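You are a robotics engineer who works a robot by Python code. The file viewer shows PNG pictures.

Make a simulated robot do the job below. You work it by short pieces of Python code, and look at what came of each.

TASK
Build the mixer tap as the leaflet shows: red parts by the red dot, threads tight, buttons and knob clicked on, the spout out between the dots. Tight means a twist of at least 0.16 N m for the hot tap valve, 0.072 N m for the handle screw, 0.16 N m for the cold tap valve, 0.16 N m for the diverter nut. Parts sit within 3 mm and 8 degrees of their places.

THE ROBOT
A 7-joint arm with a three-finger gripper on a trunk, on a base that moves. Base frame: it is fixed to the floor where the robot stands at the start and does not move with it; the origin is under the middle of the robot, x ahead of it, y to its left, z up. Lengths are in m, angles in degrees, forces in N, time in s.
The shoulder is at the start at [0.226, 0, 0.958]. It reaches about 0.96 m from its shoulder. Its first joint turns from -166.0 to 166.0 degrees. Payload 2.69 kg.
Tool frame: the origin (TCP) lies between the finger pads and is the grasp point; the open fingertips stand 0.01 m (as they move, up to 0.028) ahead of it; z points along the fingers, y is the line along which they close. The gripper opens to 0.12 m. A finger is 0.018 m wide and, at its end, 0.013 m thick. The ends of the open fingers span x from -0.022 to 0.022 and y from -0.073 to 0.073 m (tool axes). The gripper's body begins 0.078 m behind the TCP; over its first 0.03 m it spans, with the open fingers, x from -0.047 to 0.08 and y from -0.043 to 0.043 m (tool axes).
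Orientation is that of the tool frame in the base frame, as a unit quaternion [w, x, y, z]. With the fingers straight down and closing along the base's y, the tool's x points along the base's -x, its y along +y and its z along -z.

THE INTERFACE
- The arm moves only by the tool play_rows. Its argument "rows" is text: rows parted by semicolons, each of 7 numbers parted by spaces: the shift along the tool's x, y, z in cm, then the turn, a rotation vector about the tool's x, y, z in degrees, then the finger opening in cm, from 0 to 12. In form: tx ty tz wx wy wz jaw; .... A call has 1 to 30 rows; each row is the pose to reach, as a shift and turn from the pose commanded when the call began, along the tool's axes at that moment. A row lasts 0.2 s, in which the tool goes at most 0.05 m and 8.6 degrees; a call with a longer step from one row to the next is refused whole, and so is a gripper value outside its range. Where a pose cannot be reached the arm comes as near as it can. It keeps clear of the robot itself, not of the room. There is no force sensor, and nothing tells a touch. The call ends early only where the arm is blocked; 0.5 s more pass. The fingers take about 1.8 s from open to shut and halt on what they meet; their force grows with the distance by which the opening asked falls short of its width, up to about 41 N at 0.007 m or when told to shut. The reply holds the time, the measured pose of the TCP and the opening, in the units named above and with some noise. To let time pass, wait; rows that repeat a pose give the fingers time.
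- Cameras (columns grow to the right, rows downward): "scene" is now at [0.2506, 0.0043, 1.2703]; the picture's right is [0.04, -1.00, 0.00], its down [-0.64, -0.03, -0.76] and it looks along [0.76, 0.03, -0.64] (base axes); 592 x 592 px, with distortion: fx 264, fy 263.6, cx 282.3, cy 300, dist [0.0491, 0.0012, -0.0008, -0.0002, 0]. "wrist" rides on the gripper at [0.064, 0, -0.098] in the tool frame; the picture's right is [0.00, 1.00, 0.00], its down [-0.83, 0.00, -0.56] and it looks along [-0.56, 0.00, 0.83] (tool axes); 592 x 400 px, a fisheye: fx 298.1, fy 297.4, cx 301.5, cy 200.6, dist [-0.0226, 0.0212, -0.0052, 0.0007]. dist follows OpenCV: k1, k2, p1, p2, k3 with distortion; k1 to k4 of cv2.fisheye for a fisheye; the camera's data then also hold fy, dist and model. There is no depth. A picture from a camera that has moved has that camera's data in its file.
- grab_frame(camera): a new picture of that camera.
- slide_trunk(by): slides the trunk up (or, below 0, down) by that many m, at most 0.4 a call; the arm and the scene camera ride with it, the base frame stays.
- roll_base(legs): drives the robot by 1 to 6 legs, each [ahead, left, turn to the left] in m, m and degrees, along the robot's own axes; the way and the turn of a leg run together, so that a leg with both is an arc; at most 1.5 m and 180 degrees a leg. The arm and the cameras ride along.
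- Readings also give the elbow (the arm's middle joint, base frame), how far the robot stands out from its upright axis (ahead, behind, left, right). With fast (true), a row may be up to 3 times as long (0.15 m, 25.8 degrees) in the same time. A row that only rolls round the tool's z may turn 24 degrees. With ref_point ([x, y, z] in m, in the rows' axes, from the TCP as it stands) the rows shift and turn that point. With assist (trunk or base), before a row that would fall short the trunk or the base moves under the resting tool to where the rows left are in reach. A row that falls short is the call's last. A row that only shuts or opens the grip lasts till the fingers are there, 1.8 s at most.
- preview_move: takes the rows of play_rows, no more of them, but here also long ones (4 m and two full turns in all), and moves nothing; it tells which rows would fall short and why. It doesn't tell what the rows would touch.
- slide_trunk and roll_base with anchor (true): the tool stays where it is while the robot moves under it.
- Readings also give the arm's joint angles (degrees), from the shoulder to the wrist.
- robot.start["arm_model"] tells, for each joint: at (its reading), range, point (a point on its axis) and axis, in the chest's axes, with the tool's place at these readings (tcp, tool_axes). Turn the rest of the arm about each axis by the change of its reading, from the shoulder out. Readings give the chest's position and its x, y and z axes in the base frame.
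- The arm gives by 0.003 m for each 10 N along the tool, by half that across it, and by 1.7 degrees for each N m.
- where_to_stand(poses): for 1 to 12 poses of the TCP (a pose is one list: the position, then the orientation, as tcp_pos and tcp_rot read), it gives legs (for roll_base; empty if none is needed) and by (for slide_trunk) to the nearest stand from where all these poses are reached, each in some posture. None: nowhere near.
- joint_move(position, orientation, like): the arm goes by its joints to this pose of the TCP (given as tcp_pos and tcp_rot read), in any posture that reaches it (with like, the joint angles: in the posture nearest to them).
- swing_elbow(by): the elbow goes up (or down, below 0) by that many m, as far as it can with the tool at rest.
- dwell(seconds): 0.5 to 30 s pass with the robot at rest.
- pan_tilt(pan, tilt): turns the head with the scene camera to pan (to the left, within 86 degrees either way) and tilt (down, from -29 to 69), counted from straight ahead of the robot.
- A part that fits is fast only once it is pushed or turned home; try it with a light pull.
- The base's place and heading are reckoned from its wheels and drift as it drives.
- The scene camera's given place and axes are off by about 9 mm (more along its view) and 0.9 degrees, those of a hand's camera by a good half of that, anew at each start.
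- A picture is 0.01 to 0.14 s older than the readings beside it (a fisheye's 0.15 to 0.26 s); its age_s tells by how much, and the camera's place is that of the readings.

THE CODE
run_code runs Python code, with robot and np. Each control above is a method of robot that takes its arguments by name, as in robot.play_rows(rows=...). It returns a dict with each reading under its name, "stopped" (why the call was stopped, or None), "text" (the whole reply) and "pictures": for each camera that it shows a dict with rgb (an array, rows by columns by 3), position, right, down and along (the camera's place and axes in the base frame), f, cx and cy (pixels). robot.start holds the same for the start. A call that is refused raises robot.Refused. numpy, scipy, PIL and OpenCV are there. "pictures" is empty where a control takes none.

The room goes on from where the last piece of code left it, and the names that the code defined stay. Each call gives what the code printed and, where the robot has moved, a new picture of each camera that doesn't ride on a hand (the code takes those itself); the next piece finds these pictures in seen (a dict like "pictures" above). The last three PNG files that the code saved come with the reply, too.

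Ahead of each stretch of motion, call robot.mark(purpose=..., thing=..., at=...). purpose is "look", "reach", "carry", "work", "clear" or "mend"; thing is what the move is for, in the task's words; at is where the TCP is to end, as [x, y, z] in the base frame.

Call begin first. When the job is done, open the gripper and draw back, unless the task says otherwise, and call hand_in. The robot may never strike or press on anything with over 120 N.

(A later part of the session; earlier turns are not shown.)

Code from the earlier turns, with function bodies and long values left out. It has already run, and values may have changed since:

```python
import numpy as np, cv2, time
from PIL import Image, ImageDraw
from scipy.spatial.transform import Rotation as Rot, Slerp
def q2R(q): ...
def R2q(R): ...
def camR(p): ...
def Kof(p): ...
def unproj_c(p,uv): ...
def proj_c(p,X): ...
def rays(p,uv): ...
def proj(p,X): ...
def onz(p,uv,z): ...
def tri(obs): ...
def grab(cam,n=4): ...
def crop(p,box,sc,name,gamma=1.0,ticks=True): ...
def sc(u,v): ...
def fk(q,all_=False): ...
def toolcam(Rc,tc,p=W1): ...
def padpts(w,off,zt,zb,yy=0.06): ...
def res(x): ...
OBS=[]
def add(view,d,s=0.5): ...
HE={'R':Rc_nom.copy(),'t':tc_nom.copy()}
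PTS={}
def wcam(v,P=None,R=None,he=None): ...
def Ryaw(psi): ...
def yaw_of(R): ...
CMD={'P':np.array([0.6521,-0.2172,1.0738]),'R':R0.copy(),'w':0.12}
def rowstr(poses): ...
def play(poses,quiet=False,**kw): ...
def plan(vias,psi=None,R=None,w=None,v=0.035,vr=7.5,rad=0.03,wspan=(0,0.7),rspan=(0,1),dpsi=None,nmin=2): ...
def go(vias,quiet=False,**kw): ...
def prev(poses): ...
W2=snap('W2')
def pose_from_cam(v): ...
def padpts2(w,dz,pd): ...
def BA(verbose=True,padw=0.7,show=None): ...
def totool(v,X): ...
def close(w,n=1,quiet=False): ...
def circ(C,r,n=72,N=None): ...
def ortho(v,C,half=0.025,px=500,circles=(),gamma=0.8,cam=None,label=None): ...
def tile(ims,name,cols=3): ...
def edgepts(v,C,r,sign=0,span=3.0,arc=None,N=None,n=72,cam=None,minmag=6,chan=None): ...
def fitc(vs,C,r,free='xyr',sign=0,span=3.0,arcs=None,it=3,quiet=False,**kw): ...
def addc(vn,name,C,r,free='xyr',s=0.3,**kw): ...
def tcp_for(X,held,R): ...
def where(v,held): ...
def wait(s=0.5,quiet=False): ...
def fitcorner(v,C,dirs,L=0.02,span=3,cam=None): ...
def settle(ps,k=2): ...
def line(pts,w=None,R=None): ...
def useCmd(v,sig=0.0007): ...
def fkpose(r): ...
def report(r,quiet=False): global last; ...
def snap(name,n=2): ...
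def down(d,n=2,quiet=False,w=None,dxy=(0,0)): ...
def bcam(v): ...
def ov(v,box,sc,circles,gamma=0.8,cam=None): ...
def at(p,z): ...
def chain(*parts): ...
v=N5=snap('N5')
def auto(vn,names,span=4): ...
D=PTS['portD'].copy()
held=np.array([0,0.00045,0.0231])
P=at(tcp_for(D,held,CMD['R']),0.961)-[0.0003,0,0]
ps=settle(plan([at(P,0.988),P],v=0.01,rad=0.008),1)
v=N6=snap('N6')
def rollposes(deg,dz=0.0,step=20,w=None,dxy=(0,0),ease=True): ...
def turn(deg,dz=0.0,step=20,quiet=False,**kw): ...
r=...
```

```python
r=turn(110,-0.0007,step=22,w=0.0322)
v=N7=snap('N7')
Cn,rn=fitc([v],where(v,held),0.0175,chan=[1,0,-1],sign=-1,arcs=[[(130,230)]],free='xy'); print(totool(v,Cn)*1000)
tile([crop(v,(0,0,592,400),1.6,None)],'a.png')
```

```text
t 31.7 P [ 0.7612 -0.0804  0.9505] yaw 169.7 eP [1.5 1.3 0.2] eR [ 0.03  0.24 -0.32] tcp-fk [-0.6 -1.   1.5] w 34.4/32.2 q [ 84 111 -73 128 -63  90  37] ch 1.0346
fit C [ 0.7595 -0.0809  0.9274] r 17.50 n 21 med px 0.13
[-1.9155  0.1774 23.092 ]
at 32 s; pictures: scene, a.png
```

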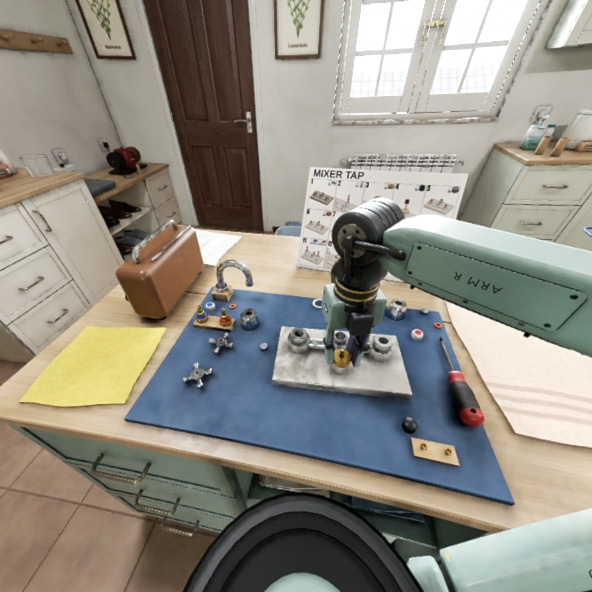

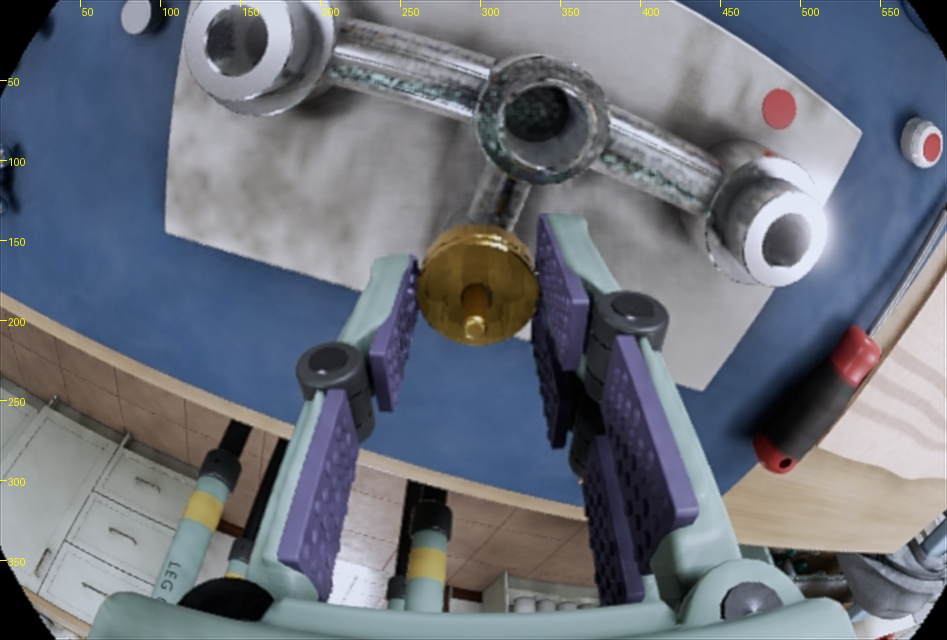

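```python
auto('N7',['portR','portL','redbtn','slabFR','slabNR','slabNL'])
addc('N7','portC',PTS['portC']*[0,0,0]+at((PTS['portR']+PTS['portL'])/2,0.929),0.0105,sign=1,s=0.5)
OBS[:]=[o for o in OBS if not(o[1]=='portC' and o[0]=='W1')]
addc('W2','portC',at((PTS['portR']+PTS['portL'])/2,0.929),0.0105,sign=1,s=0.5)
BA(show=['portD','portR','portL','portC','slabFR','slabFL','matNR'])
v=N7
Cn,rn=fitc([v],where(v,held),0.0175,chan=[1,0,-1],sign=-1,arcs=[[(130,230)]],free='xy'); print(totool(v,Cn)*1000)
tile([ov(v,(240,120,360,230),6,[(at(PTS['portD'],z),0.0175,c) for z,c in ((0.9274,'lime'),(0.9295,'red'))]+[(at(PTS['portD'],0.9472),0.0033)]),ortho(v,PTS['portC'],0.025,cam=bcam(v),circles=[(PTS['portC'],0.0105),(PTS['portC'],0.0122),(at(PTS['portC'],0.921),0.017,'red')])],'a.png')
```

```text
portR [-0.1  0.8  0. ] r 9.94
portL [ 1.7 -1.1  0. ] r 10.41
Traceback (most recent call last):
  File "code35", line 9, in auto
    r_,kw=KNOWN[k]; C,r2=addc(vn,k,PTS[k],r_,span=span,quiet=True,**kw); print(k,((C-PTS[k])*1000).round(1),'r %.2f'%(r2*1000))
                         ~~~~^^^^^^^^^^^^^^^^^^^^^^^^^^^^^^^^^^^^^^^^^^
  File "code17", line 3, in addc
    v=VIEWS[vn]; C2,r2=fitc([v],C,r,free,**kw); add(vn,{name:proj(wcam(v),C2)[0]},s); return C2,r2
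                       ~~~~^^^^^^^^^^^^^^^^^^^
  File "code15", line 56, in fitc
    o=least_squares(res,np.zeros(len(idx)),loss='cauchy',f_scale=0.4); x[idx]+=o.x*1e-3
  File "code15", line 55, in res
    return np.concatenate(o)
           ~~~~~~~~~~~~~~^^^
ValueError: need at least one array to concatenate
at 32 s; pictures: none, as the robot has not moved
```

```python
auto('N7',['slabFR','slabNR','slabNL'])
pc=at((PTS['portR']+PTS['portL'])/2,0.929)
addc('N7','portC',pc,0.0105,sign=1,s=0.5)
OBS[:]=[o for o in OBS if not(o[1]=='portC' and o[0]=='W1')]
addc('W2','portC',pc,0.0105,sign=1,s=0.5)
BA(show=['portD','portR','portL','portC','slabFR','slabFL','matNR'])
v=N7
Cn,rn=fitc([v],where(v,held),0.0175,chan=[1,0,-1],sign=-1,arcs=[[(130,230)]],free='xy'); print(totool(v,Cn)*1000)
tile([ov(v,(240,120,360,230),6,[(at(PTS['portD'],z),0.0175,c) for z,c in ((0.9274,'lime'),(0.9295,'red'))]+[(at(PTS['portD'],0.9472),0.0033)]),ortho(v,PTS['portC'],0.025,cam=bcam(v),circles=[(PTS['portC'],0.0105),(PTS['portC'],0.0122),(at(PTS['portC'],0.921),0.017,'red')])],'a.png')
```

```text
slabFR [-2.4  0.2  0. ]
slabNR [-3.7  2.2  0. ]
slabNL [ 1.8 -1.1  0. ]
fit C [ 0.8127 -0.0848  0.929 ] r 10.87 n 39 med px 0.92
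fit C [ 0.8123 -0.084   0.929 ] r 10.20 n 69 med px 0.32
HE rot [-0.21 -0.03  0.09] +- [0.08 0.11 0.1 ] t [ 69.39   1.26 -96.22] +- [0.28 0.26 0.62] pad [ 0.06 -0.1   1.59  0.36 -0.04  0.25  1.93  1.34]
N5 dv [ 0.17  0.19 -0.4 ] [ 0.09  0.05 -0.14] rms 0.5 worst slabNL [0. 1.]
N7 dv [ 0.15 -0.02  0.51] [ 0.02 -0.01  0.2 ] rms 1.19 worst slabNR [ 3.2 -1.9]
W0 dv [ 1.39  0.51 -0.83] [-0.01 -0.02 -0.01] rms 0.36 worst portD [-1.1  0.4]
W1 dv [-0.45 -0.76  0.07] [-0.01 -0.   -0.11] rms 0.24 worst redbtn [-0.6  0.1]
W2 dv [-0.15 -1.42  0.43] [-0.02  0.02 -0.02] rms 0.39 worst slabNR [ 0.4 -1.4]
W4 dv [-0.53 -2.32 -0.24] [-0.04 -0.    0.  ] rms 0.24 worst slabNR [-0.4  0.3]
W5 dv [-0.23 -0.1  -0.41] [0.   0.   0.04] rms 0.21 worst slabNL [-0.3  0.4]
W6 dv [-0.07  0.32  0.34] [ 0.01 -0.01  0.  ] rms 0.26 worst portD [-0.1 -0.9]
matNR [ 0.5681 -0.3002  0.8675] [1.  1.  1.4]
portC [ 0.8129 -0.0848  0.9285] [0.4 0.4 1. ]
portD [ 0.7603 -0.081   0.9212] [0.4 0.3 1. ]
portL [0.8198 0.0009 0.9246] [0.5 0.5 0.9]
portR [ 0.8066 -0.1709  0.9251] [0.4 0.5 0.8]
slabFL [0.8773 0.0413 0.8854] [0.9 0.8 1. ]
slabFR [ 0.8569 -0.2193  0.8856] [0.6 0.7 1. ]
fit C [ 0.7595 -0.0809  0.9274] r 17.50 n 21 med px 0.18
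[-1.8497  0.1633 23.0923]
at 32 s; pictures: a.png
```

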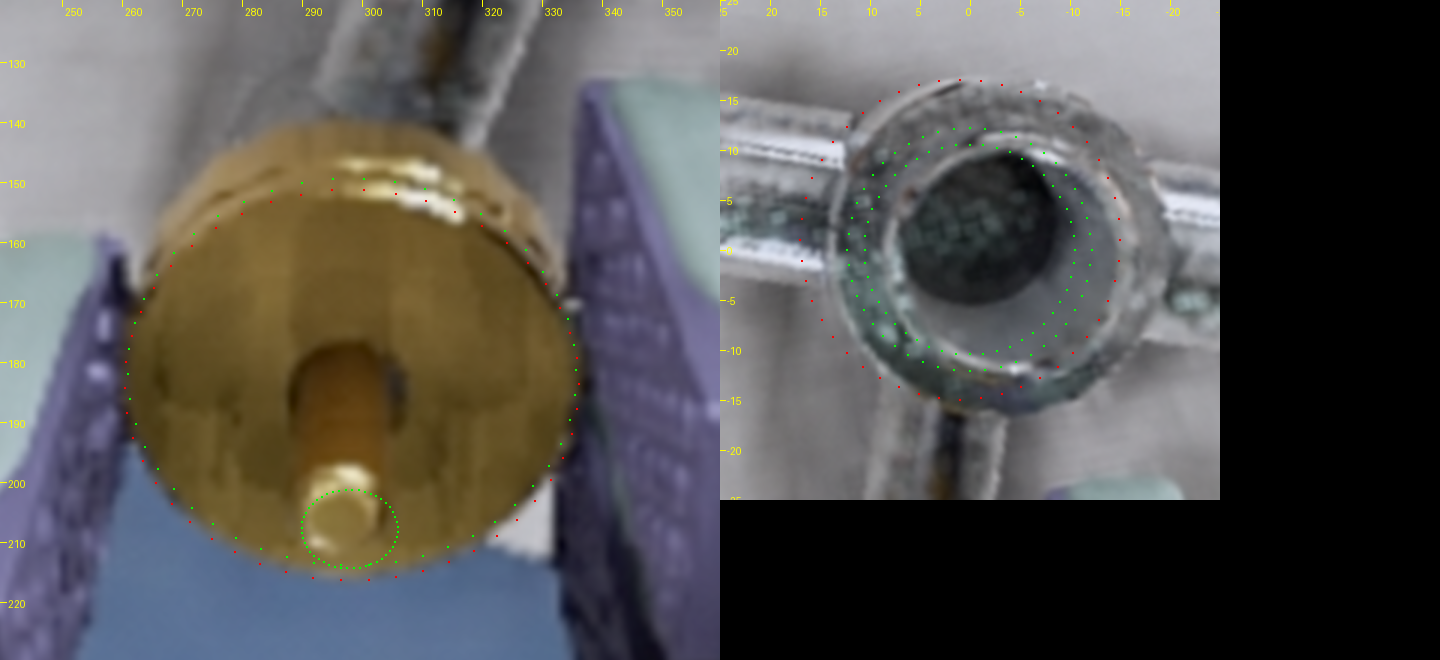

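```python
OBS[:]=[o for o in OBS if o[0]!='N7']
BA(verbose=False)
N7['R0']=N7['R'].copy(); N7['R']=N7['R0']@Rot.from_rotvec([0,0,np.radians(-3.8)]).as_matrix(); N7.pop('dv',None)
auto('N7',['portR','portL','slabFR','slabNR','slabNL'])
addc('N7','portC',PTS['portC'] if 0 else pc,0.0105,sign=1,s=0.5)
N7['sigr']=np.array([0.002,0.002,0.05]); N7['sig']=0.0007
BA(show=['portD','portR','portL','portC','slabFR','slabFL','matNR'])
tile([ortho(N7,PTS[k],0.025,400,cam=bcam(N7),circles=[(PTS[k],0.0105 if k=='portC' else 0.0097)]) for k in ('portL','portC','portR')],'a.png')
```

```text
HE rot [-0.22 -0.22  0.08] +- [0.12 0.14 0.12] t [ 69.6    1.22 -95.75] +- [0.3  0.34 0.66] pad [ 0.03 -0.09  1.83  0.27 -0.05  0.28  1.91  1.23]
portR [-2.1 -0.9  0. ] r 9.93
portL [ 1.7 -1.2  0. ] r 9.79
slabFR [-2.1 -2.2  0. ]
slabNR [-2.2  0.2  0. ]
slabNL [ 3.6 -1.3  0. ]
fit C [ 0.8124 -0.0854  0.929 ] r 10.56 n 64 med px 0.29
HE rot [-0.12 -0.29  0.14] +- [0.09 0.11 0.1 ] t [ 69.7    1.47 -95.65] +- [0.28 0.27 0.62] pad [ 0.03 -0.08  1.89  0.25 -0.05  0.3   1.94  1.21]
N5 dv [ 0.14  0.15 -0.2 ] [ 0.04  0.03 -0.11] rms 0.36 worst portD [-0.1  0.8]
N7 dv [ 0.09 -0.19  0.3 ] [0.07 0.03 1.03] rms 0.34 worst slabNL [-0.9  0.6]
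W0 dv [ 1.13  0.95 -1.4 ] [-0.01 -0.   -0.  ] rms 0.34 worst portD [-1.2  0.4]
W1 dv [-1.18 -0.32  0.52] [-0.01  0.   -0.1 ] rms 0.29 worst slabNR [0.2 0.9]
W2 dv [-0.38 -1.26  1.03] [ 0.    0.02 -0.  ] rms 0.25 worst slabNR [ 0.1 -0.8]
W4 dv [-0.52 -2.24 -0.31] [-0.04 -0.01  0.03] rms 0.26 worst slabNR [-0.5  0.5]
W5 dv [-0.14 -0.09 -0.38] [ 0.   -0.    0.07] rms 0.24 worst slabNR [-0.3  0.6]
W6 dv [0.05 0.35 0.41] [ 0.01 -0.01  0.03] rms 0.27 worst portD [-0.  -0.9]
matNR [ 0.5683 -0.2999  0.8677] [1.  1.  1.4]
portC [ 0.8126 -0.0847  0.9293] [0.5 0.5 1. ]
portD [ 0.7605 -0.0811  0.9217] [0.4 0.3 1. ]
portL [ 0.8186 -0.0002  0.9267] [0.6 0.5 1. ]
portR [ 0.8061 -0.1702  0.9267] [0.5 0.5 0.9]
slabFL [0.878  0.0411 0.8855] [0.9 0.8 1.1]
slabFR [ 0.858  -0.2195  0.8856] [0.7 0.7 1. ]
at 32 s; pictures: a.png
```

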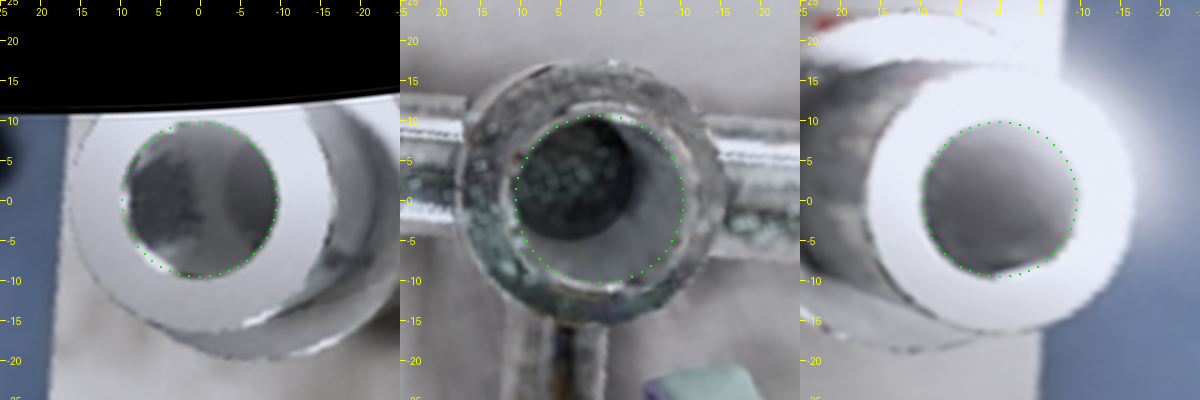

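```python
def protr(v,uvtop,uvhole,ztop=0.9472):
    c=bcam(v); T=onz(c,uvtop,ztop); zs=np.linspace(ztop-0.03,ztop,301); e=[np.linalg.norm(proj(c,at(T,z))[0]-uvhole) for z in zs]; return (ztop-zs[np.argmin(e)])*1000
print('N6',protr(N6,(298,191),(298,182)),(0.9472-where(N6,held)[2])*1000,'N7',protr(N7,(296.5,205.5),(297,184.5)))
ps=settle(rollposes(125,-0.0006,step=22,dxy=(0.0006,0.0005)),1); prev(ps)
r=play(ps)
v=N8=snap('N8')
tile([ov(v,(240,120,360,230),6,[(at(PTS['portD'],z),0.0175,c) for z,c in ((0.9265,'lime'),(0.9295,'red'))]+[(at(PTS['portD'],0.9472),0.0033)])],'a.png')
```

```text
N6 7.800000000000029 8.6615660406949 N7 16.70000000000005
every row is in reach
t 33.7 P [ 0.7598 -0.0819  0.9494] yaw -64.8 eP [-0.5 -0.7 -0.3] eR [-0.09 -0.02  0.21] tcp-fk [ 0.  -1.1  1.8] w 34.4/32.2 q [ 84 112 -73 128 -63  89 162] ch 1.0325
at 34 s; pictures: scene, a.png
```

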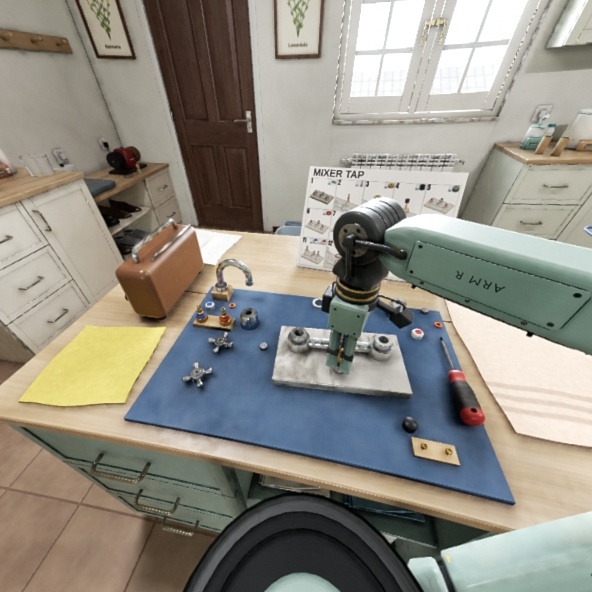

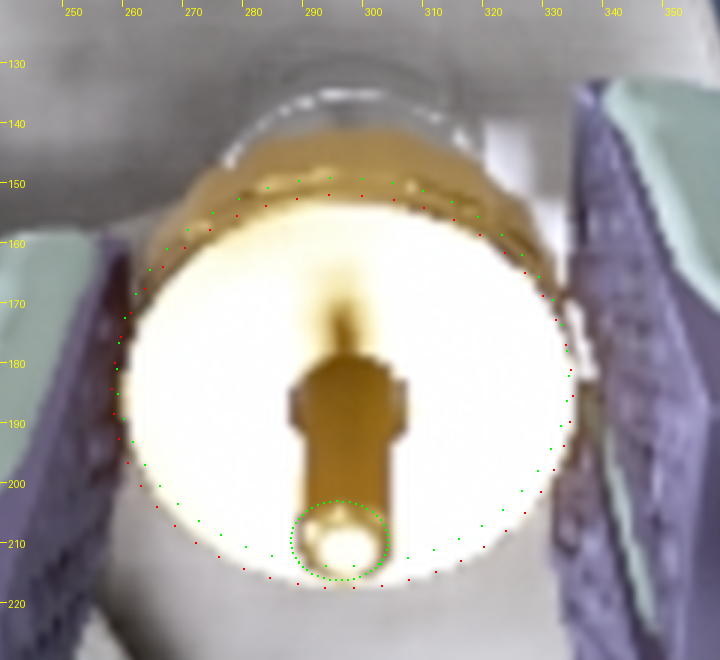

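```python
crop(N8,(0,0,592,400),1.6,'a.png')
def zaxis(v,uv,Cxy):
    c=bcam(v); zs=np.linspace(0.87,1.03,1601); e=np.linalg.norm(proj(c,np.c_[np.full(1601,Cxy[0]),np.full(1601,Cxy[1]),zs])-uv,axis=1); return zs[np.argmin(e)],e.min()
D=PTS['portD']
for v,z0 in ((N6,0.9385),(N7,0.9295),(N8,0.930)):
    C,_=fitc([v],at(D,z0),0.01745,'xy',quiet=True); u=proj(wcam(v),C)[0]
    C2,_=fitc([v],C,0.01745,'xyr',quiet=False)
    print(v['name'],u,zaxis(v,u,D),totool(v,C)*1000)
```

```text
fit C [ 0.7615 -0.08    0.9385] r 17.29 n 67 med px 0.44
N6 [298.9401 182.4213] (np.float64(0.9407), np.float64(0.8055905781548149)) [-0.4471  0.6969 23.1382]
fit C [ 0.7609 -0.0807  0.9295] r 17.38 n 64 med px 0.40
N7 [297.8495 184.8041] (np.float64(0.9288), np.float64(0.15640717251798508)) [-0.4431  0.2118 20.9847]
fit C [ 0.76   -0.0809  0.93  ] r 17.02 n 69 med px 0.19
N8 [298.2763 188.1854] (np.float64(0.9304), np.float64(1.5938108956710406)) [-1.264   0.4171 19.3684]
at 34 s; pictures: a.png
```

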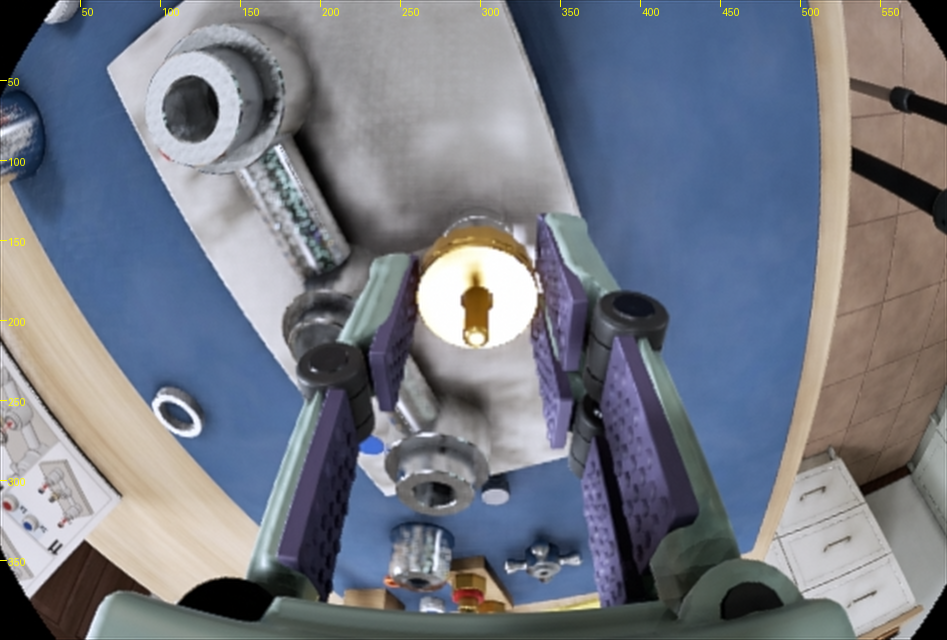

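```python
close(0.029)
r=turn(3,step=1.5,ease=False); print(r['joint angles'])
r=down(-0.003)
```

```text
t 34.3 P [ 0.7602 -0.0818  0.9495] yaw -64.6 eP [-0.2 -0.6 -0.2] eR [-0.08  0.25  0.43] tcp-fk [-0.3 -1.1  1.7] w 34.4/29.0 q [ 84 112 -73 128 -63  89 162] ch 1.0325
t 35.0 P [ 0.7599 -0.0814  0.9495] yaw -62.0 eP [-0.5 -0.2 -0.2] eR [-0.07  0.03 -0.01] tcp-fk [-0.1 -1.5  1.7] w 34.4/29.0 q [ 85 112 -73 128 -62  89 165] ch 1.0325
[84.6, 112.1, -73.1, 128.3, -62.4, 88.8, 164.7]
t 35.5 P [ 0.7591 -0.0819  0.9492] yaw -61.8 eP [-1.2 -0.8 -3.5] eR [-0.16  0.31  0.23] tcp-fk [ 0.7 -0.9  2. ] w 34.4/29.0 q [ 85 112 -73 128 -62  89 165] ch 1.0323
at 36 s; pictures: scene
```

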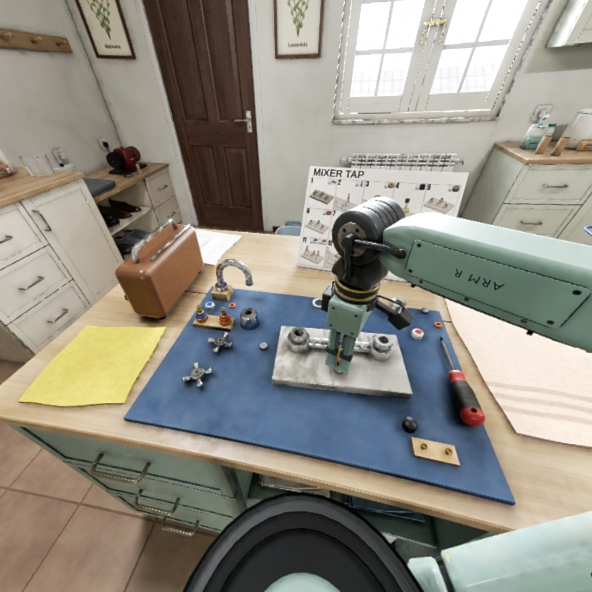

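```python
N9=snap('N9',4)
def polar(v,Ct,r,zs=(0.0,0.012),a=(-75,75),px=(900,140)):
    """unrolled side wall of a held cylinder; Ct: top centre in the tool frame"""
    T=toolcam(HE['R'],HE['t'],v); A=np.radians(np.linspace(a[0],a[1],px[0])); Z=np.linspace(zs[0],zs[1],px[1])
    X=np.stack([Ct[0]+r*np.cos(A)[None,:]+0*Z[:,None],Ct[1]+r*np.sin(A)[None,:]+0*Z[:,None],Ct[2]+Z[:,None]+0*A[None,:]],-1).reshape(-1,3)
    uv=proj(T,X).reshape(px[1],px[0],2).astype(np.float32)
    return Image.fromarray(np.clip(cv2.remap(np.float32(v['rgb']),uv[...,0],uv[...,1],cv2.INTER_LANCZOS4),0,255).astype(np.uint8))
tile([crop(v,(252,130,344,180),8,None) for v in (N5,N6,N7,N8,N9)],'a.png',2)
```

```text
at 36 s; pictures: a.png
```

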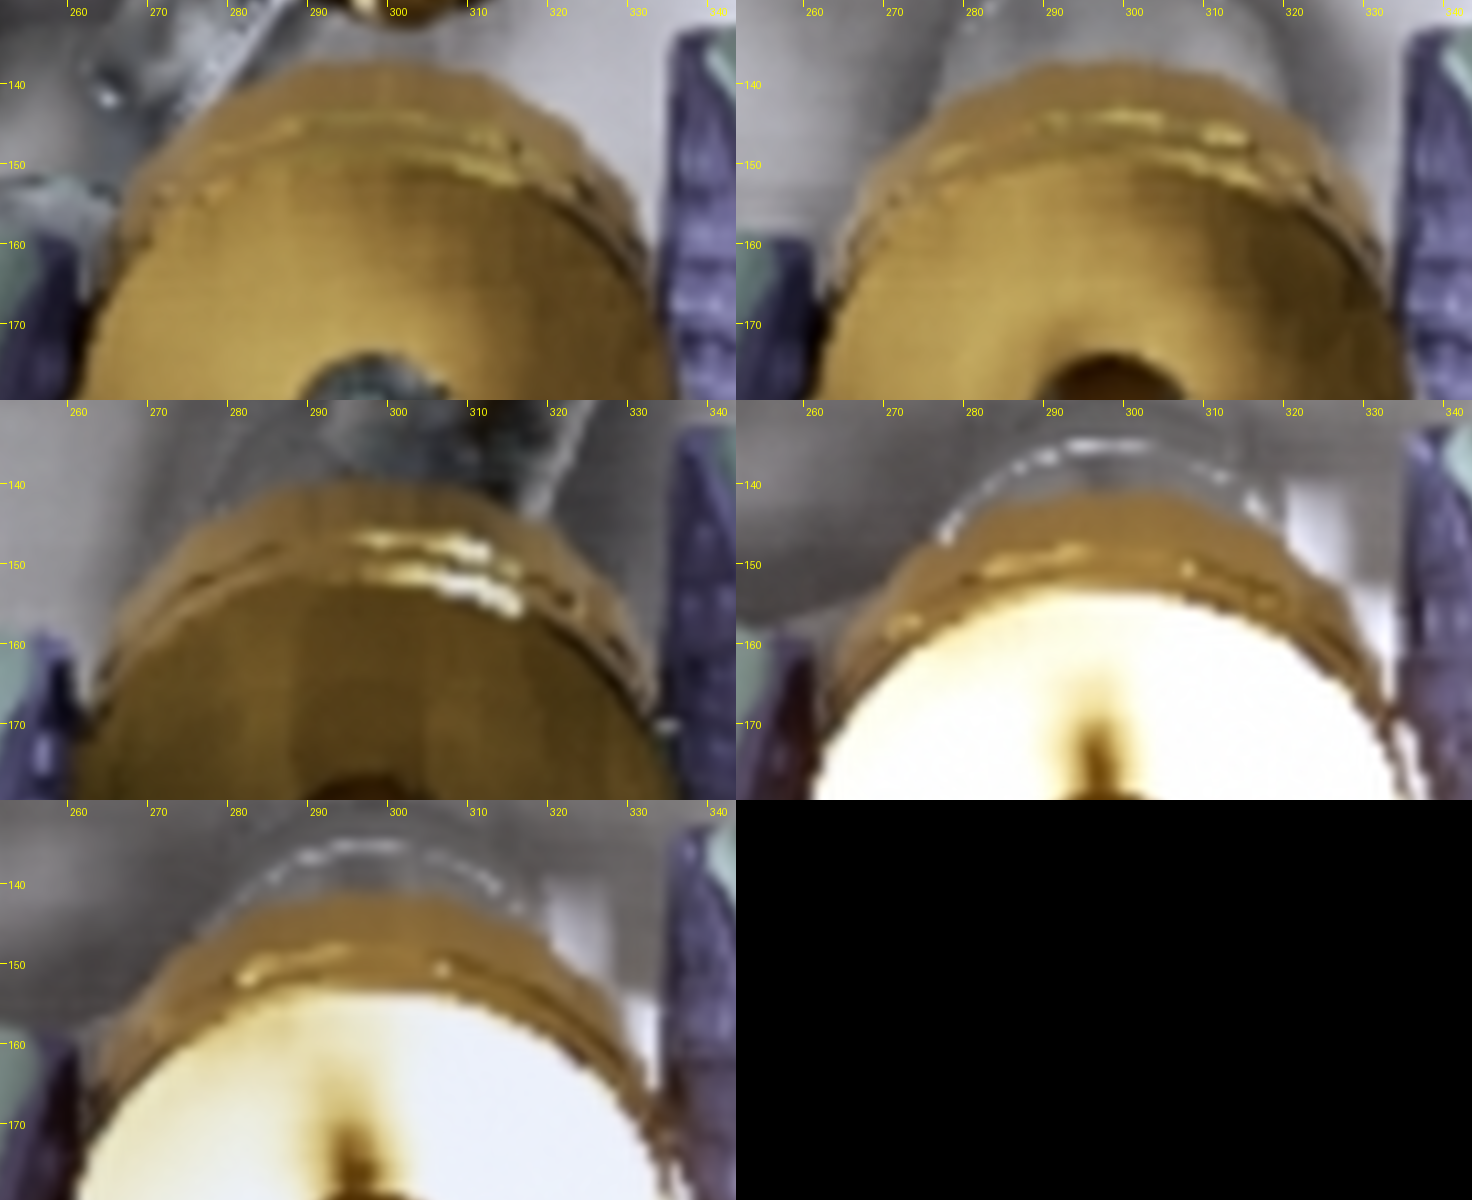

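```python
ps=settle(rollposes(4.5,-0.003,step=2.3,ease=False),1); prev(ps); r=play(ps); print(r['joint angles'])
N10=snap('N10',4)
print(np.degrees(Rot.from_matrix(N10['cmdR'].T@N10['camR']).as_rotvec()),np.degrees(Rot.from_matrix(N9['cmdR'].T@N9['camR']).as_rotvec()),np.degrees(Rot.from_matrix(N8['cmdR'].T@N8['camR']).as_rotvec()))
tile([crop(v,(252,125,344,175),10,None) for v in (N9,N10)],'a.png',1)
```

```text
every row is in reach
t 36.2 P [ 0.7596 -0.082   0.9493] yaw -57.4 eP [-0.7 -0.8 -0.4] eR [-0.25  0.16  0.09] tcp-fk [ 0.1 -0.9  1.9] w 34.4/29.0 q [ 85 113 -74 128 -62  88 169] ch 1.0326
[84.9, 113.1, -73.6, 128.2, -61.8, 88.0, 168.7]
[-0.1926 -0.0049 -0.0004] [0.0037 0.2998 0.1671] [-0.1344  0.0288  0.0906]
at 36 s; pictures: scene, a.png
```

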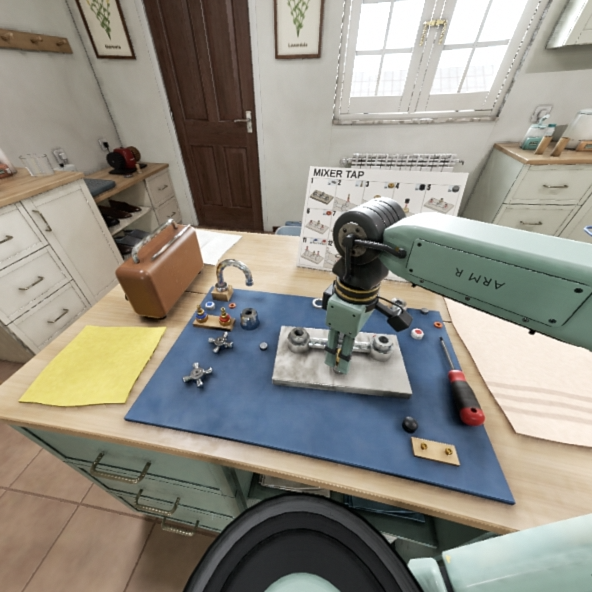

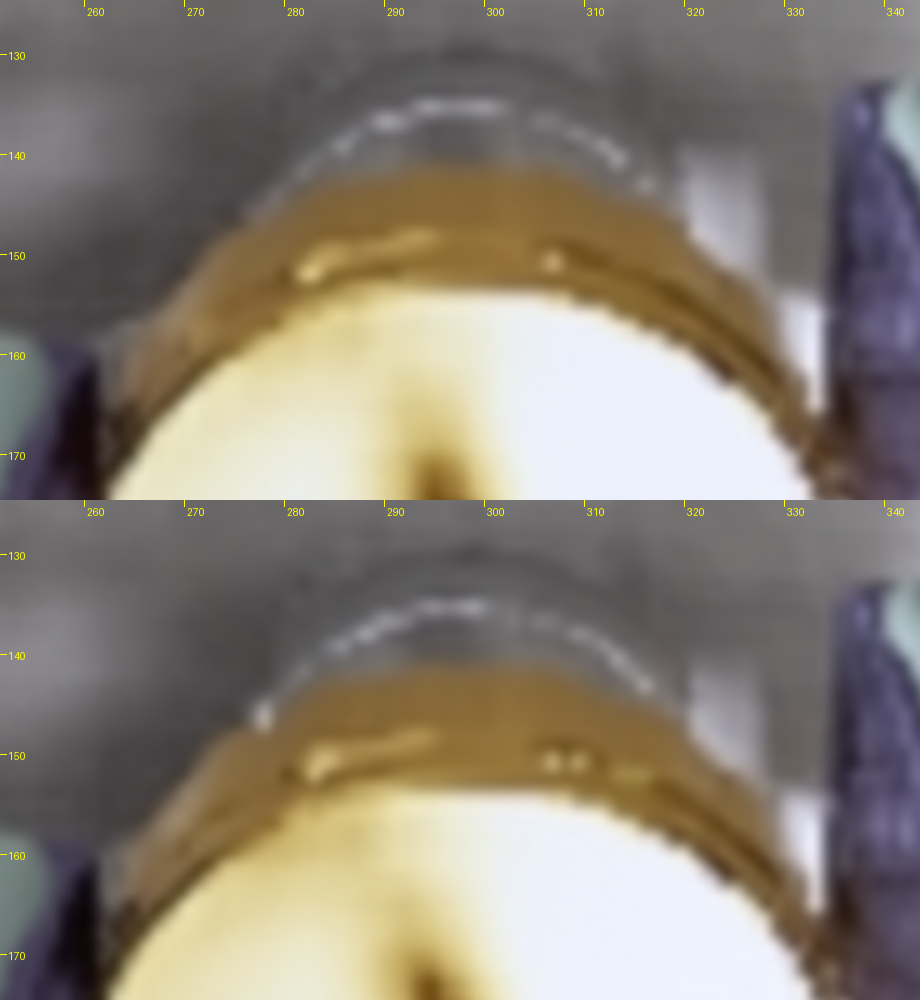

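```python
def unwind(deg,C,zend,wopen,lift=0.0,wclose=None,step=23.5,heldxy=(0,0)):
    """open, roll back by deg round the vertical through C (rising by lift in the middle), and close again"""
    ps=[(CMD['P'].copy(),CMD['R'],wopen)]; base=rollposes(-deg,0,step,w=wopen); n=len(base); z0=CMD['P'][2]
    Pe=at(np.array(C)-base[-1][1]@np.array([heldxy[0],heldxy[1],0]),zend)
    for k,(P,R,w) in enumerate(base):
        u=(k+1)/n; P=CMD['P']*(1-u)+Pe*u; P[2]+=lift*min(1,u/0.45,(1-u)/0.25); ps.append((P,R,w))
    if wclose is not None: ps.append((ps[-1][0],ps[-1][1],wclose))
    return ps
ps=unwind(333,PTS['portD'],0.9525,0.042,lift=0.009,wclose=0.029,heldxy=(0,0.0004))
try:
    r=play(ps)
except robot.Refused as e: print('refused',e)
```

```text
refused row 14 steps farther than a row can; nothing moved
at 36 s; pictures: scene
```

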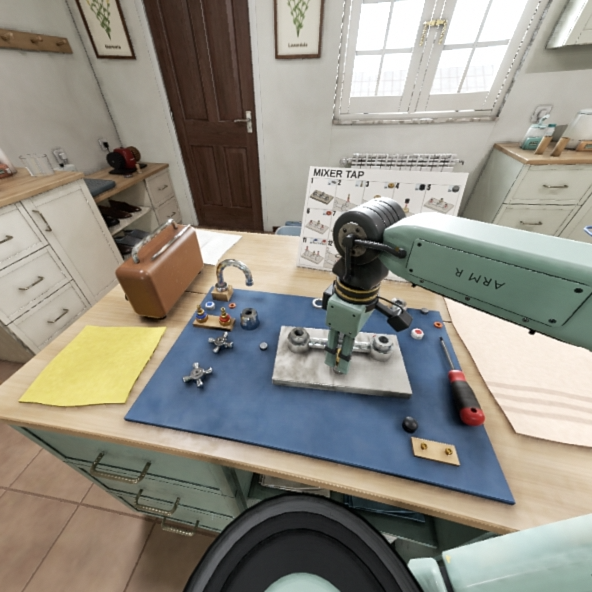

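```python
def unwind(deg,C,zend,wopen,lift=0.0,wclose=None,step=23.5,heldxy=(0,0)):
    ps=[(CMD['P'].copy(),CMD['R'],wopen)]; base=rollposes(-deg,0,step,w=wopen); n=len(base)
    Pe=at(np.array(C)-base[-1][1]@np.array([heldxy[0],heldxy[1],0]),zend)
    for k,(P,R,w) in enumerate(base):
        u=(k+1)/n; P=CMD['P']*(1-u)+Pe*u; P[2]+=min(lift,0.0015*(k+1),0.0016*(n-1-k)); ps.append((P,R,w))
    if wclose is not None: ps.append((ps[-1][0],ps[-1][1],wclose))
    return ps
ps=unwind(333,PTS['portD'],0.9525,0.042,lift=0.009,wclose=0.029,heldxy=(0,0.0004))
print([round(p[0][2],4) for p in ps])
r=play(ps)
v=N11=snap('N11')
C,_=fitc([v],at(D,0.929),0.01745,'xy',quiet=True); u=proj(wcam(v),C)[0]; print(u,zaxis(v,u,D),totool(v,C)*1000)
```

```text
[np.float64(0.9497), np.float64(0.9514), np.float64(0.953), np.float64(0.9547), np.float64(0.9564), np.float64(0.9581), np.float64(0.9597), np.float64(0.9599), np.float64(0.9601), np.float64(0.9603), np.float64(0.9604), np.float64(0.9596), np.float64(0.9582), np.float64(0.9568), np.float64(0.9554), np.float64(0.9539), np.float64(0.9525), np.float64(0.9525)]
t 41.4 P [ 0.7603 -0.0817  0.9521] yaw -30.5 eP [-0.4 -0.3 -0.4] eR [-0.18  0.14 -0.01] tcp-fk [0.1 0.1 0.6] w 35.0/29.0 q [  80  100  -68  128  -68  101 -158] ch 1.0322
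[299.431  182.6126] (np.float64(0.9289000000000001), np.float64(1.1754061241115423)) [-0.505   0.9243 23.0624]
at 41 s; pictures: scene
```

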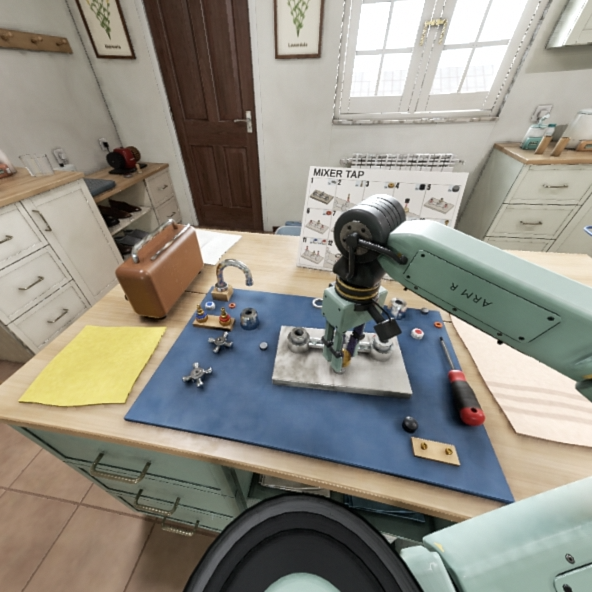

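```python
for i in range(3):
    r=turn(109,-0.0006,step=22)
    if r['eR'][2]<-0.6: break
v=N12=snap('N12')
C,_=fitc([v],at(D,r['P'][2]-0.023),0.01745,'xy',quiet=True); u=proj(wcam(v),C)[0]; print(u,zaxis(v,u,D),totool(v,C)*1000)
tile([crop(v,(252,125,344,225),6,None) for v in (N11,N12)],'a.png',2)
```

```text
t 43.0 P [ 0.7597 -0.0808  0.9517] yaw 78.2 eP [-1.   0.5 -0.2] eR [ 0.14  0.1  -0.3 ] tcp-fk [-0.4 -0.7  0.8] w 35.0/29.0 q [ 84 110 -72 128 -63  91 -54] ch 1.0322
t 44.5 P [ 0.761  -0.0805  0.9515] yaw -172.4 eP [0.3 0.9 0.2] eR [0.33 0.07 0.09] tcp-fk [-0.  -0.6  1.4] w 35.0/29.0 q [ 84 111 -72 128 -62  90  55] ch 1.0315
t 46.1 P [ 0.7609 -0.0819  0.9511] yaw -63.4 eP [ 0.3 -0.5  0.4] eR [-0.02  0.17  0.1 ] tcp-fk [-0.4  0.5  0.6] w 35.0/29.0 q [ 85 113 -73 128 -62  89 163] ch 1.0325
[298.4541 183.7061] (np.float64(0.9288), np.float64(0.6951911727110911)) [-1.0575  0.4719 22.9971]
at 46 s; pictures: scene, a.png
```

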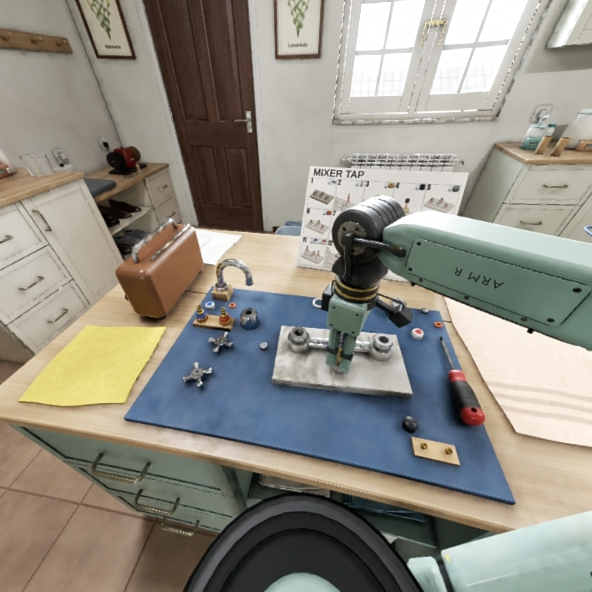

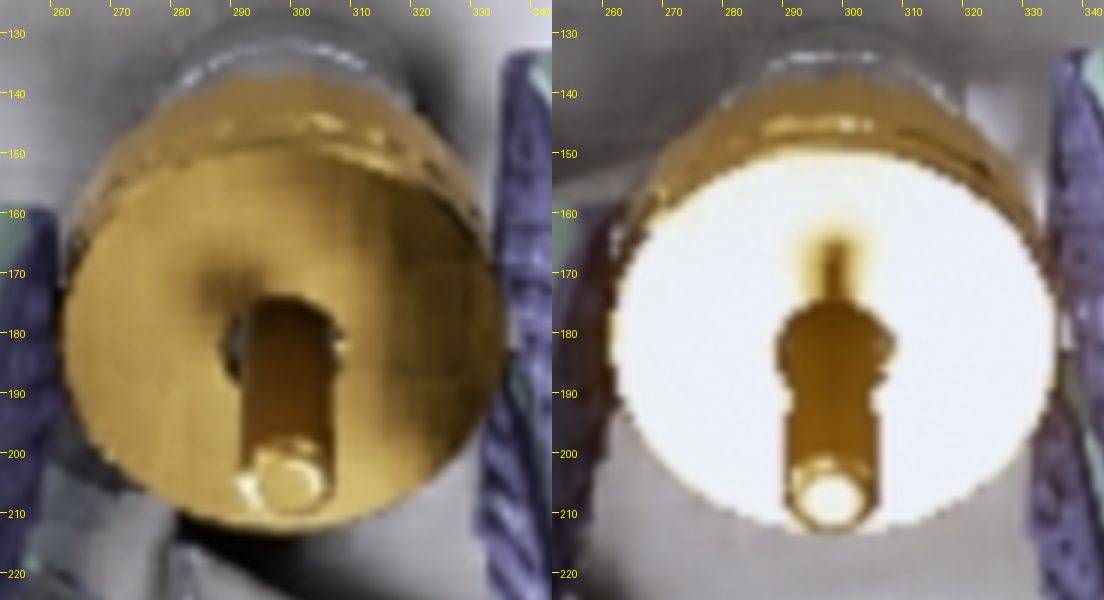

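```python
pc=PTS['portC']
cs=[(at(pc,0.9225),0.0168,'red'),(pc,0.012)]
tile([ov(W2,(465,240,525,295),9,cs),ov(N8,(165,170,245,240),7,cs),ov(N7,(285,25,395,125),5,cs)],'a.png')
```

```text
at 46 s; pictures: a.png
```

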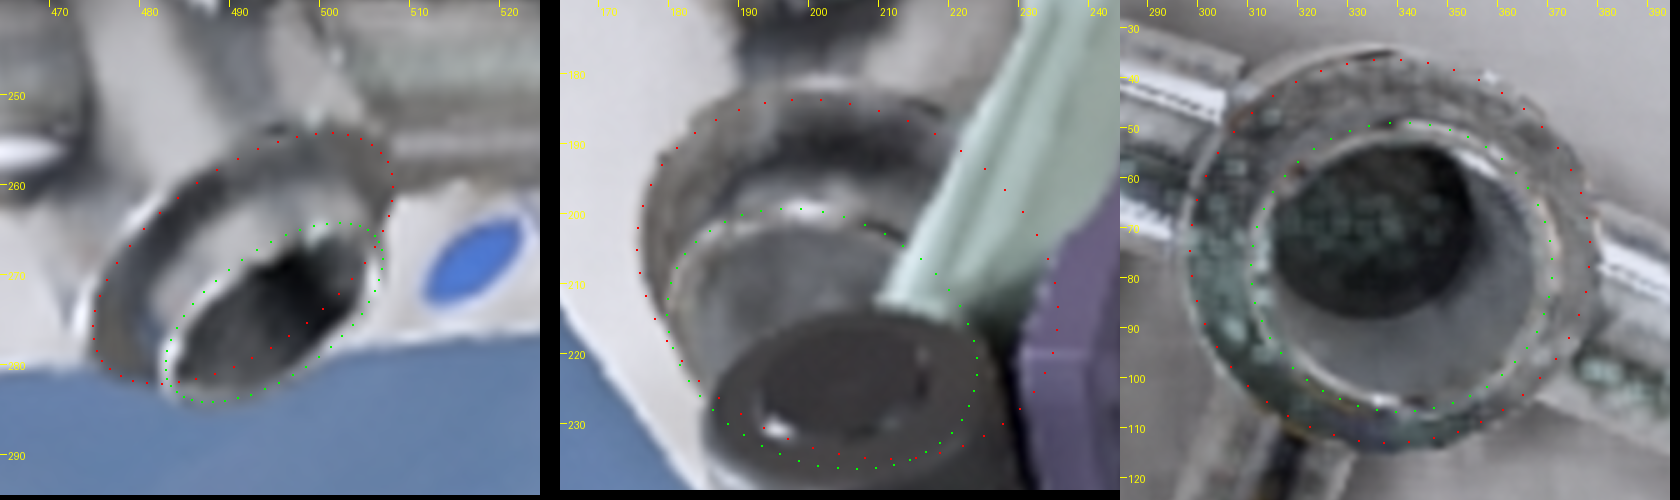

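```python
D=PTS['portD']
def stroke(C,zgrip,wopen,wgrip,lift,back,fwd,pitch,chunks=2,lim=-0.6,heldxy=(0,0.0004)):
    play(unwind(back,C,zgrip,wopen,lift=lift,wclose=wgrip,heldxy=heldxy))
    for i in range(chunks):
        r=turn(fwd/chunks,-pitch*fwd/chunks/360,step=23.5)
        if r['eR'][2]<lim: return True
    return False
t=stroke(D,0.9524,0.042,0.0318,0.008,327,327,0.0012)
v=N13=snap('N13')
tile([crop(v,(252,125,344,225),6,None) for v in (N12,N13)],'a.png',2)
```

```text
t 51.2 P [ 0.7613 -0.0813  0.9529] yaw -30.5 eP [0.7 0.1 0.5] eR [-0.25 -0.11 -0.02] tcp-fk [-0.1 -0.2 -0.1] w 35.0/31.8 q [  80  100  -68  128  -68  101 -159] ch 1.0327
t 53.2 P [ 0.7598 -0.0808  0.9519] yaw 133.3 eP [-0.8  0.6  0.1] eR [ 0.44 -0.18  0.34] tcp-fk [-0.6 -1.1  0.7] w 34.2/31.8 q [ 84 110 -72 128 -63  91   1] ch 1.0330
t 55.3 P [ 0.7605 -0.081   0.9518] yaw -63.5 eP [-0.2  0.4  0.5] eR [ 0.2  -0.13 -0.01] tcp-fk [-0.3 -1.4  1.8] w 34.2/31.8 q [ 84 111 -72 128 -63  90 164] ch 1.0332
at 55 s; pictures: scene, a.png
```

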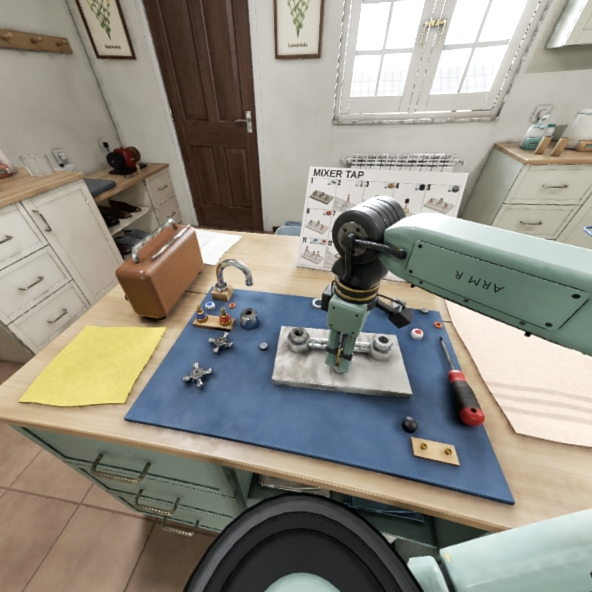

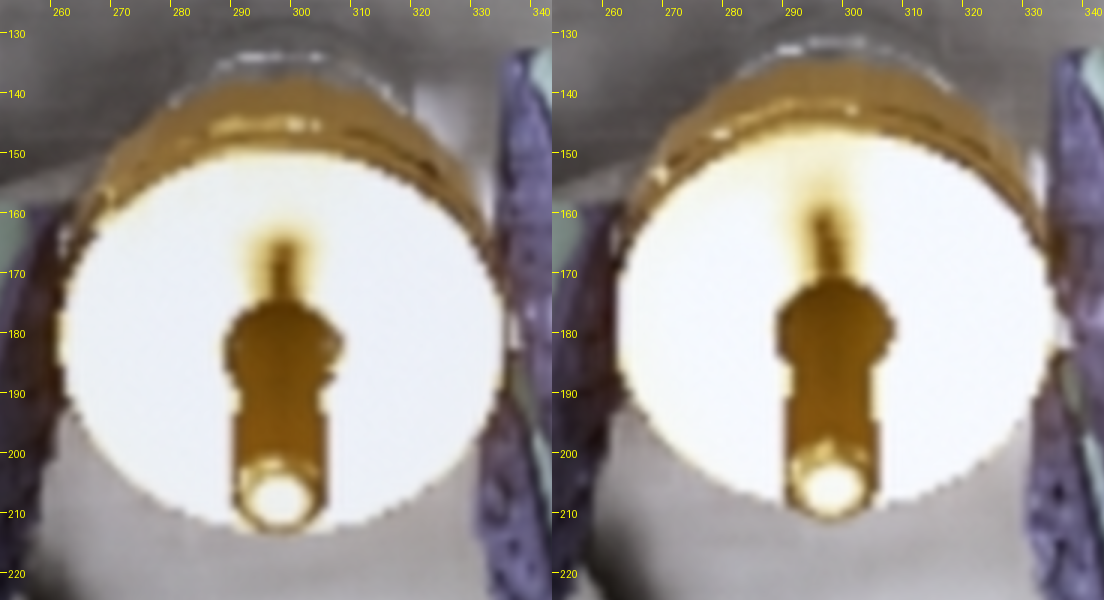

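```python
t=stroke(D,0.9516,0.042,0.031,0.009,327,327,0.0011)
v=N14=snap('N14')
tile([crop(v,(252,125,344,225),6,None) for v in (N13,N14)],'a.png',2)
```

```text
t 59.6 P [ 0.761  -0.0813  0.9508] yaw -30.7 eP [ 0.4  0.1 -0.8] eR [ 0.03  0.05 -0.24] tcp-fk [-0.3  0.5 -0.2] w 34.8/31.0 q [  79   98  -67  128  -69  102 -158] ch 1.0330
t 61.6 P [ 0.7621 -0.0797  0.9522] yaw 132.5 eP [1.5 1.7 1.1] eR [ 0.02  0.33 -0.46] tcp-fk [ 0.2 -1.3  0.4] w 34.8/31.0 q [ 83 109 -72 128 -64  92   1] ch 1.0332
t 63.6 P [ 0.7603 -0.0813  0.9511] yaw -63.4 eP [-0.4  0.1  0.5] eR [-0.18  0.15  0.15] tcp-fk [-0.1 -2.3  1.3] w 34.2/31.0 q [ 85 113 -73 128 -62  88 163] ch 1.0322
at 64 s; pictures: scene, a.png
```

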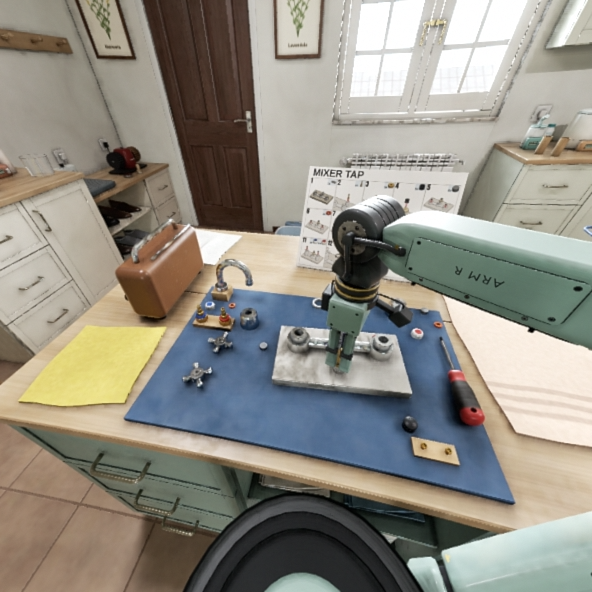

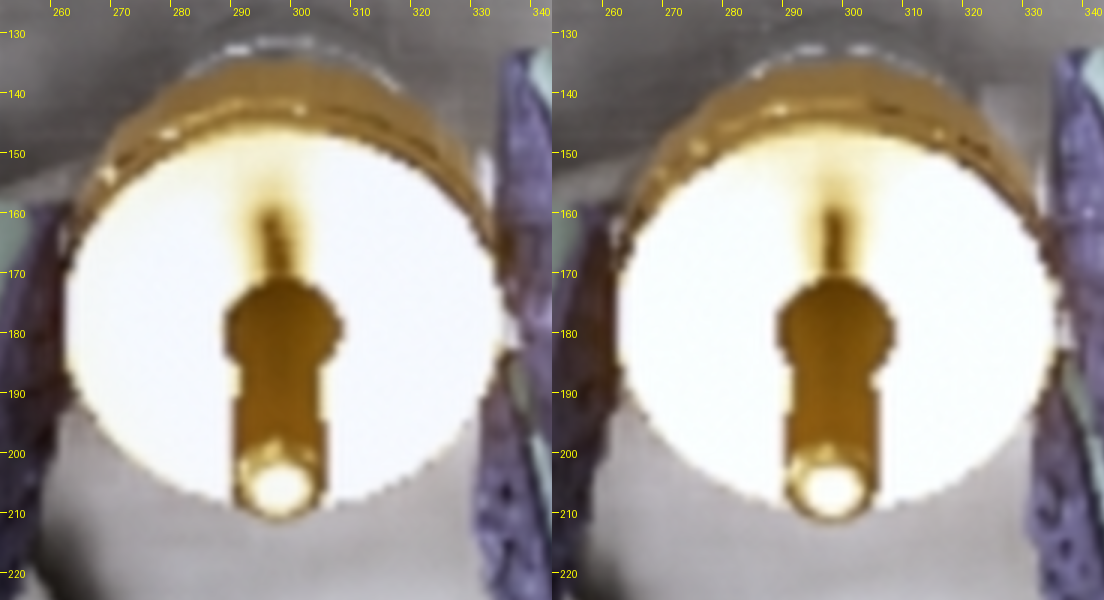

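```python
close(0.027); Na=snap('Na',3)
r=play(settle(rollposes(5.5,0,step=2.8,ease=False),1)); print(r['joint angles'])
Nb=snap('Nb',3)
tile([crop(v,(252,125,344,175),10,None) for v in (Na,Nb)],'a.png',1)
```

```text
t 64.2 P [ 0.7608 -0.0815  0.9512] yaw -63.0 eP [ 0.1 -0.1  0.6] eR [-0.13  0.33  0.48] tcp-fk [-0.6 -2.   1.3] w 33.7/27.0 q [ 85 113 -73 128 -62  88 163] ch 1.0322
t 65.0 P [ 0.7603 -0.0816  0.9516] yaw -58.3 eP [-0.3 -0.2  1. ] eR [-0.04  0.29 -0.32] tcp-fk [ 0.3 -0.5  1.5] w 33.7/27.0 q [ 84 112 -73 128 -62  89 168] ch 1.0322
[84.4, 112.3, -72.9, 128.0, -62.2, 89.2, 168.4]
at 65 s; pictures: scene, a.png
```

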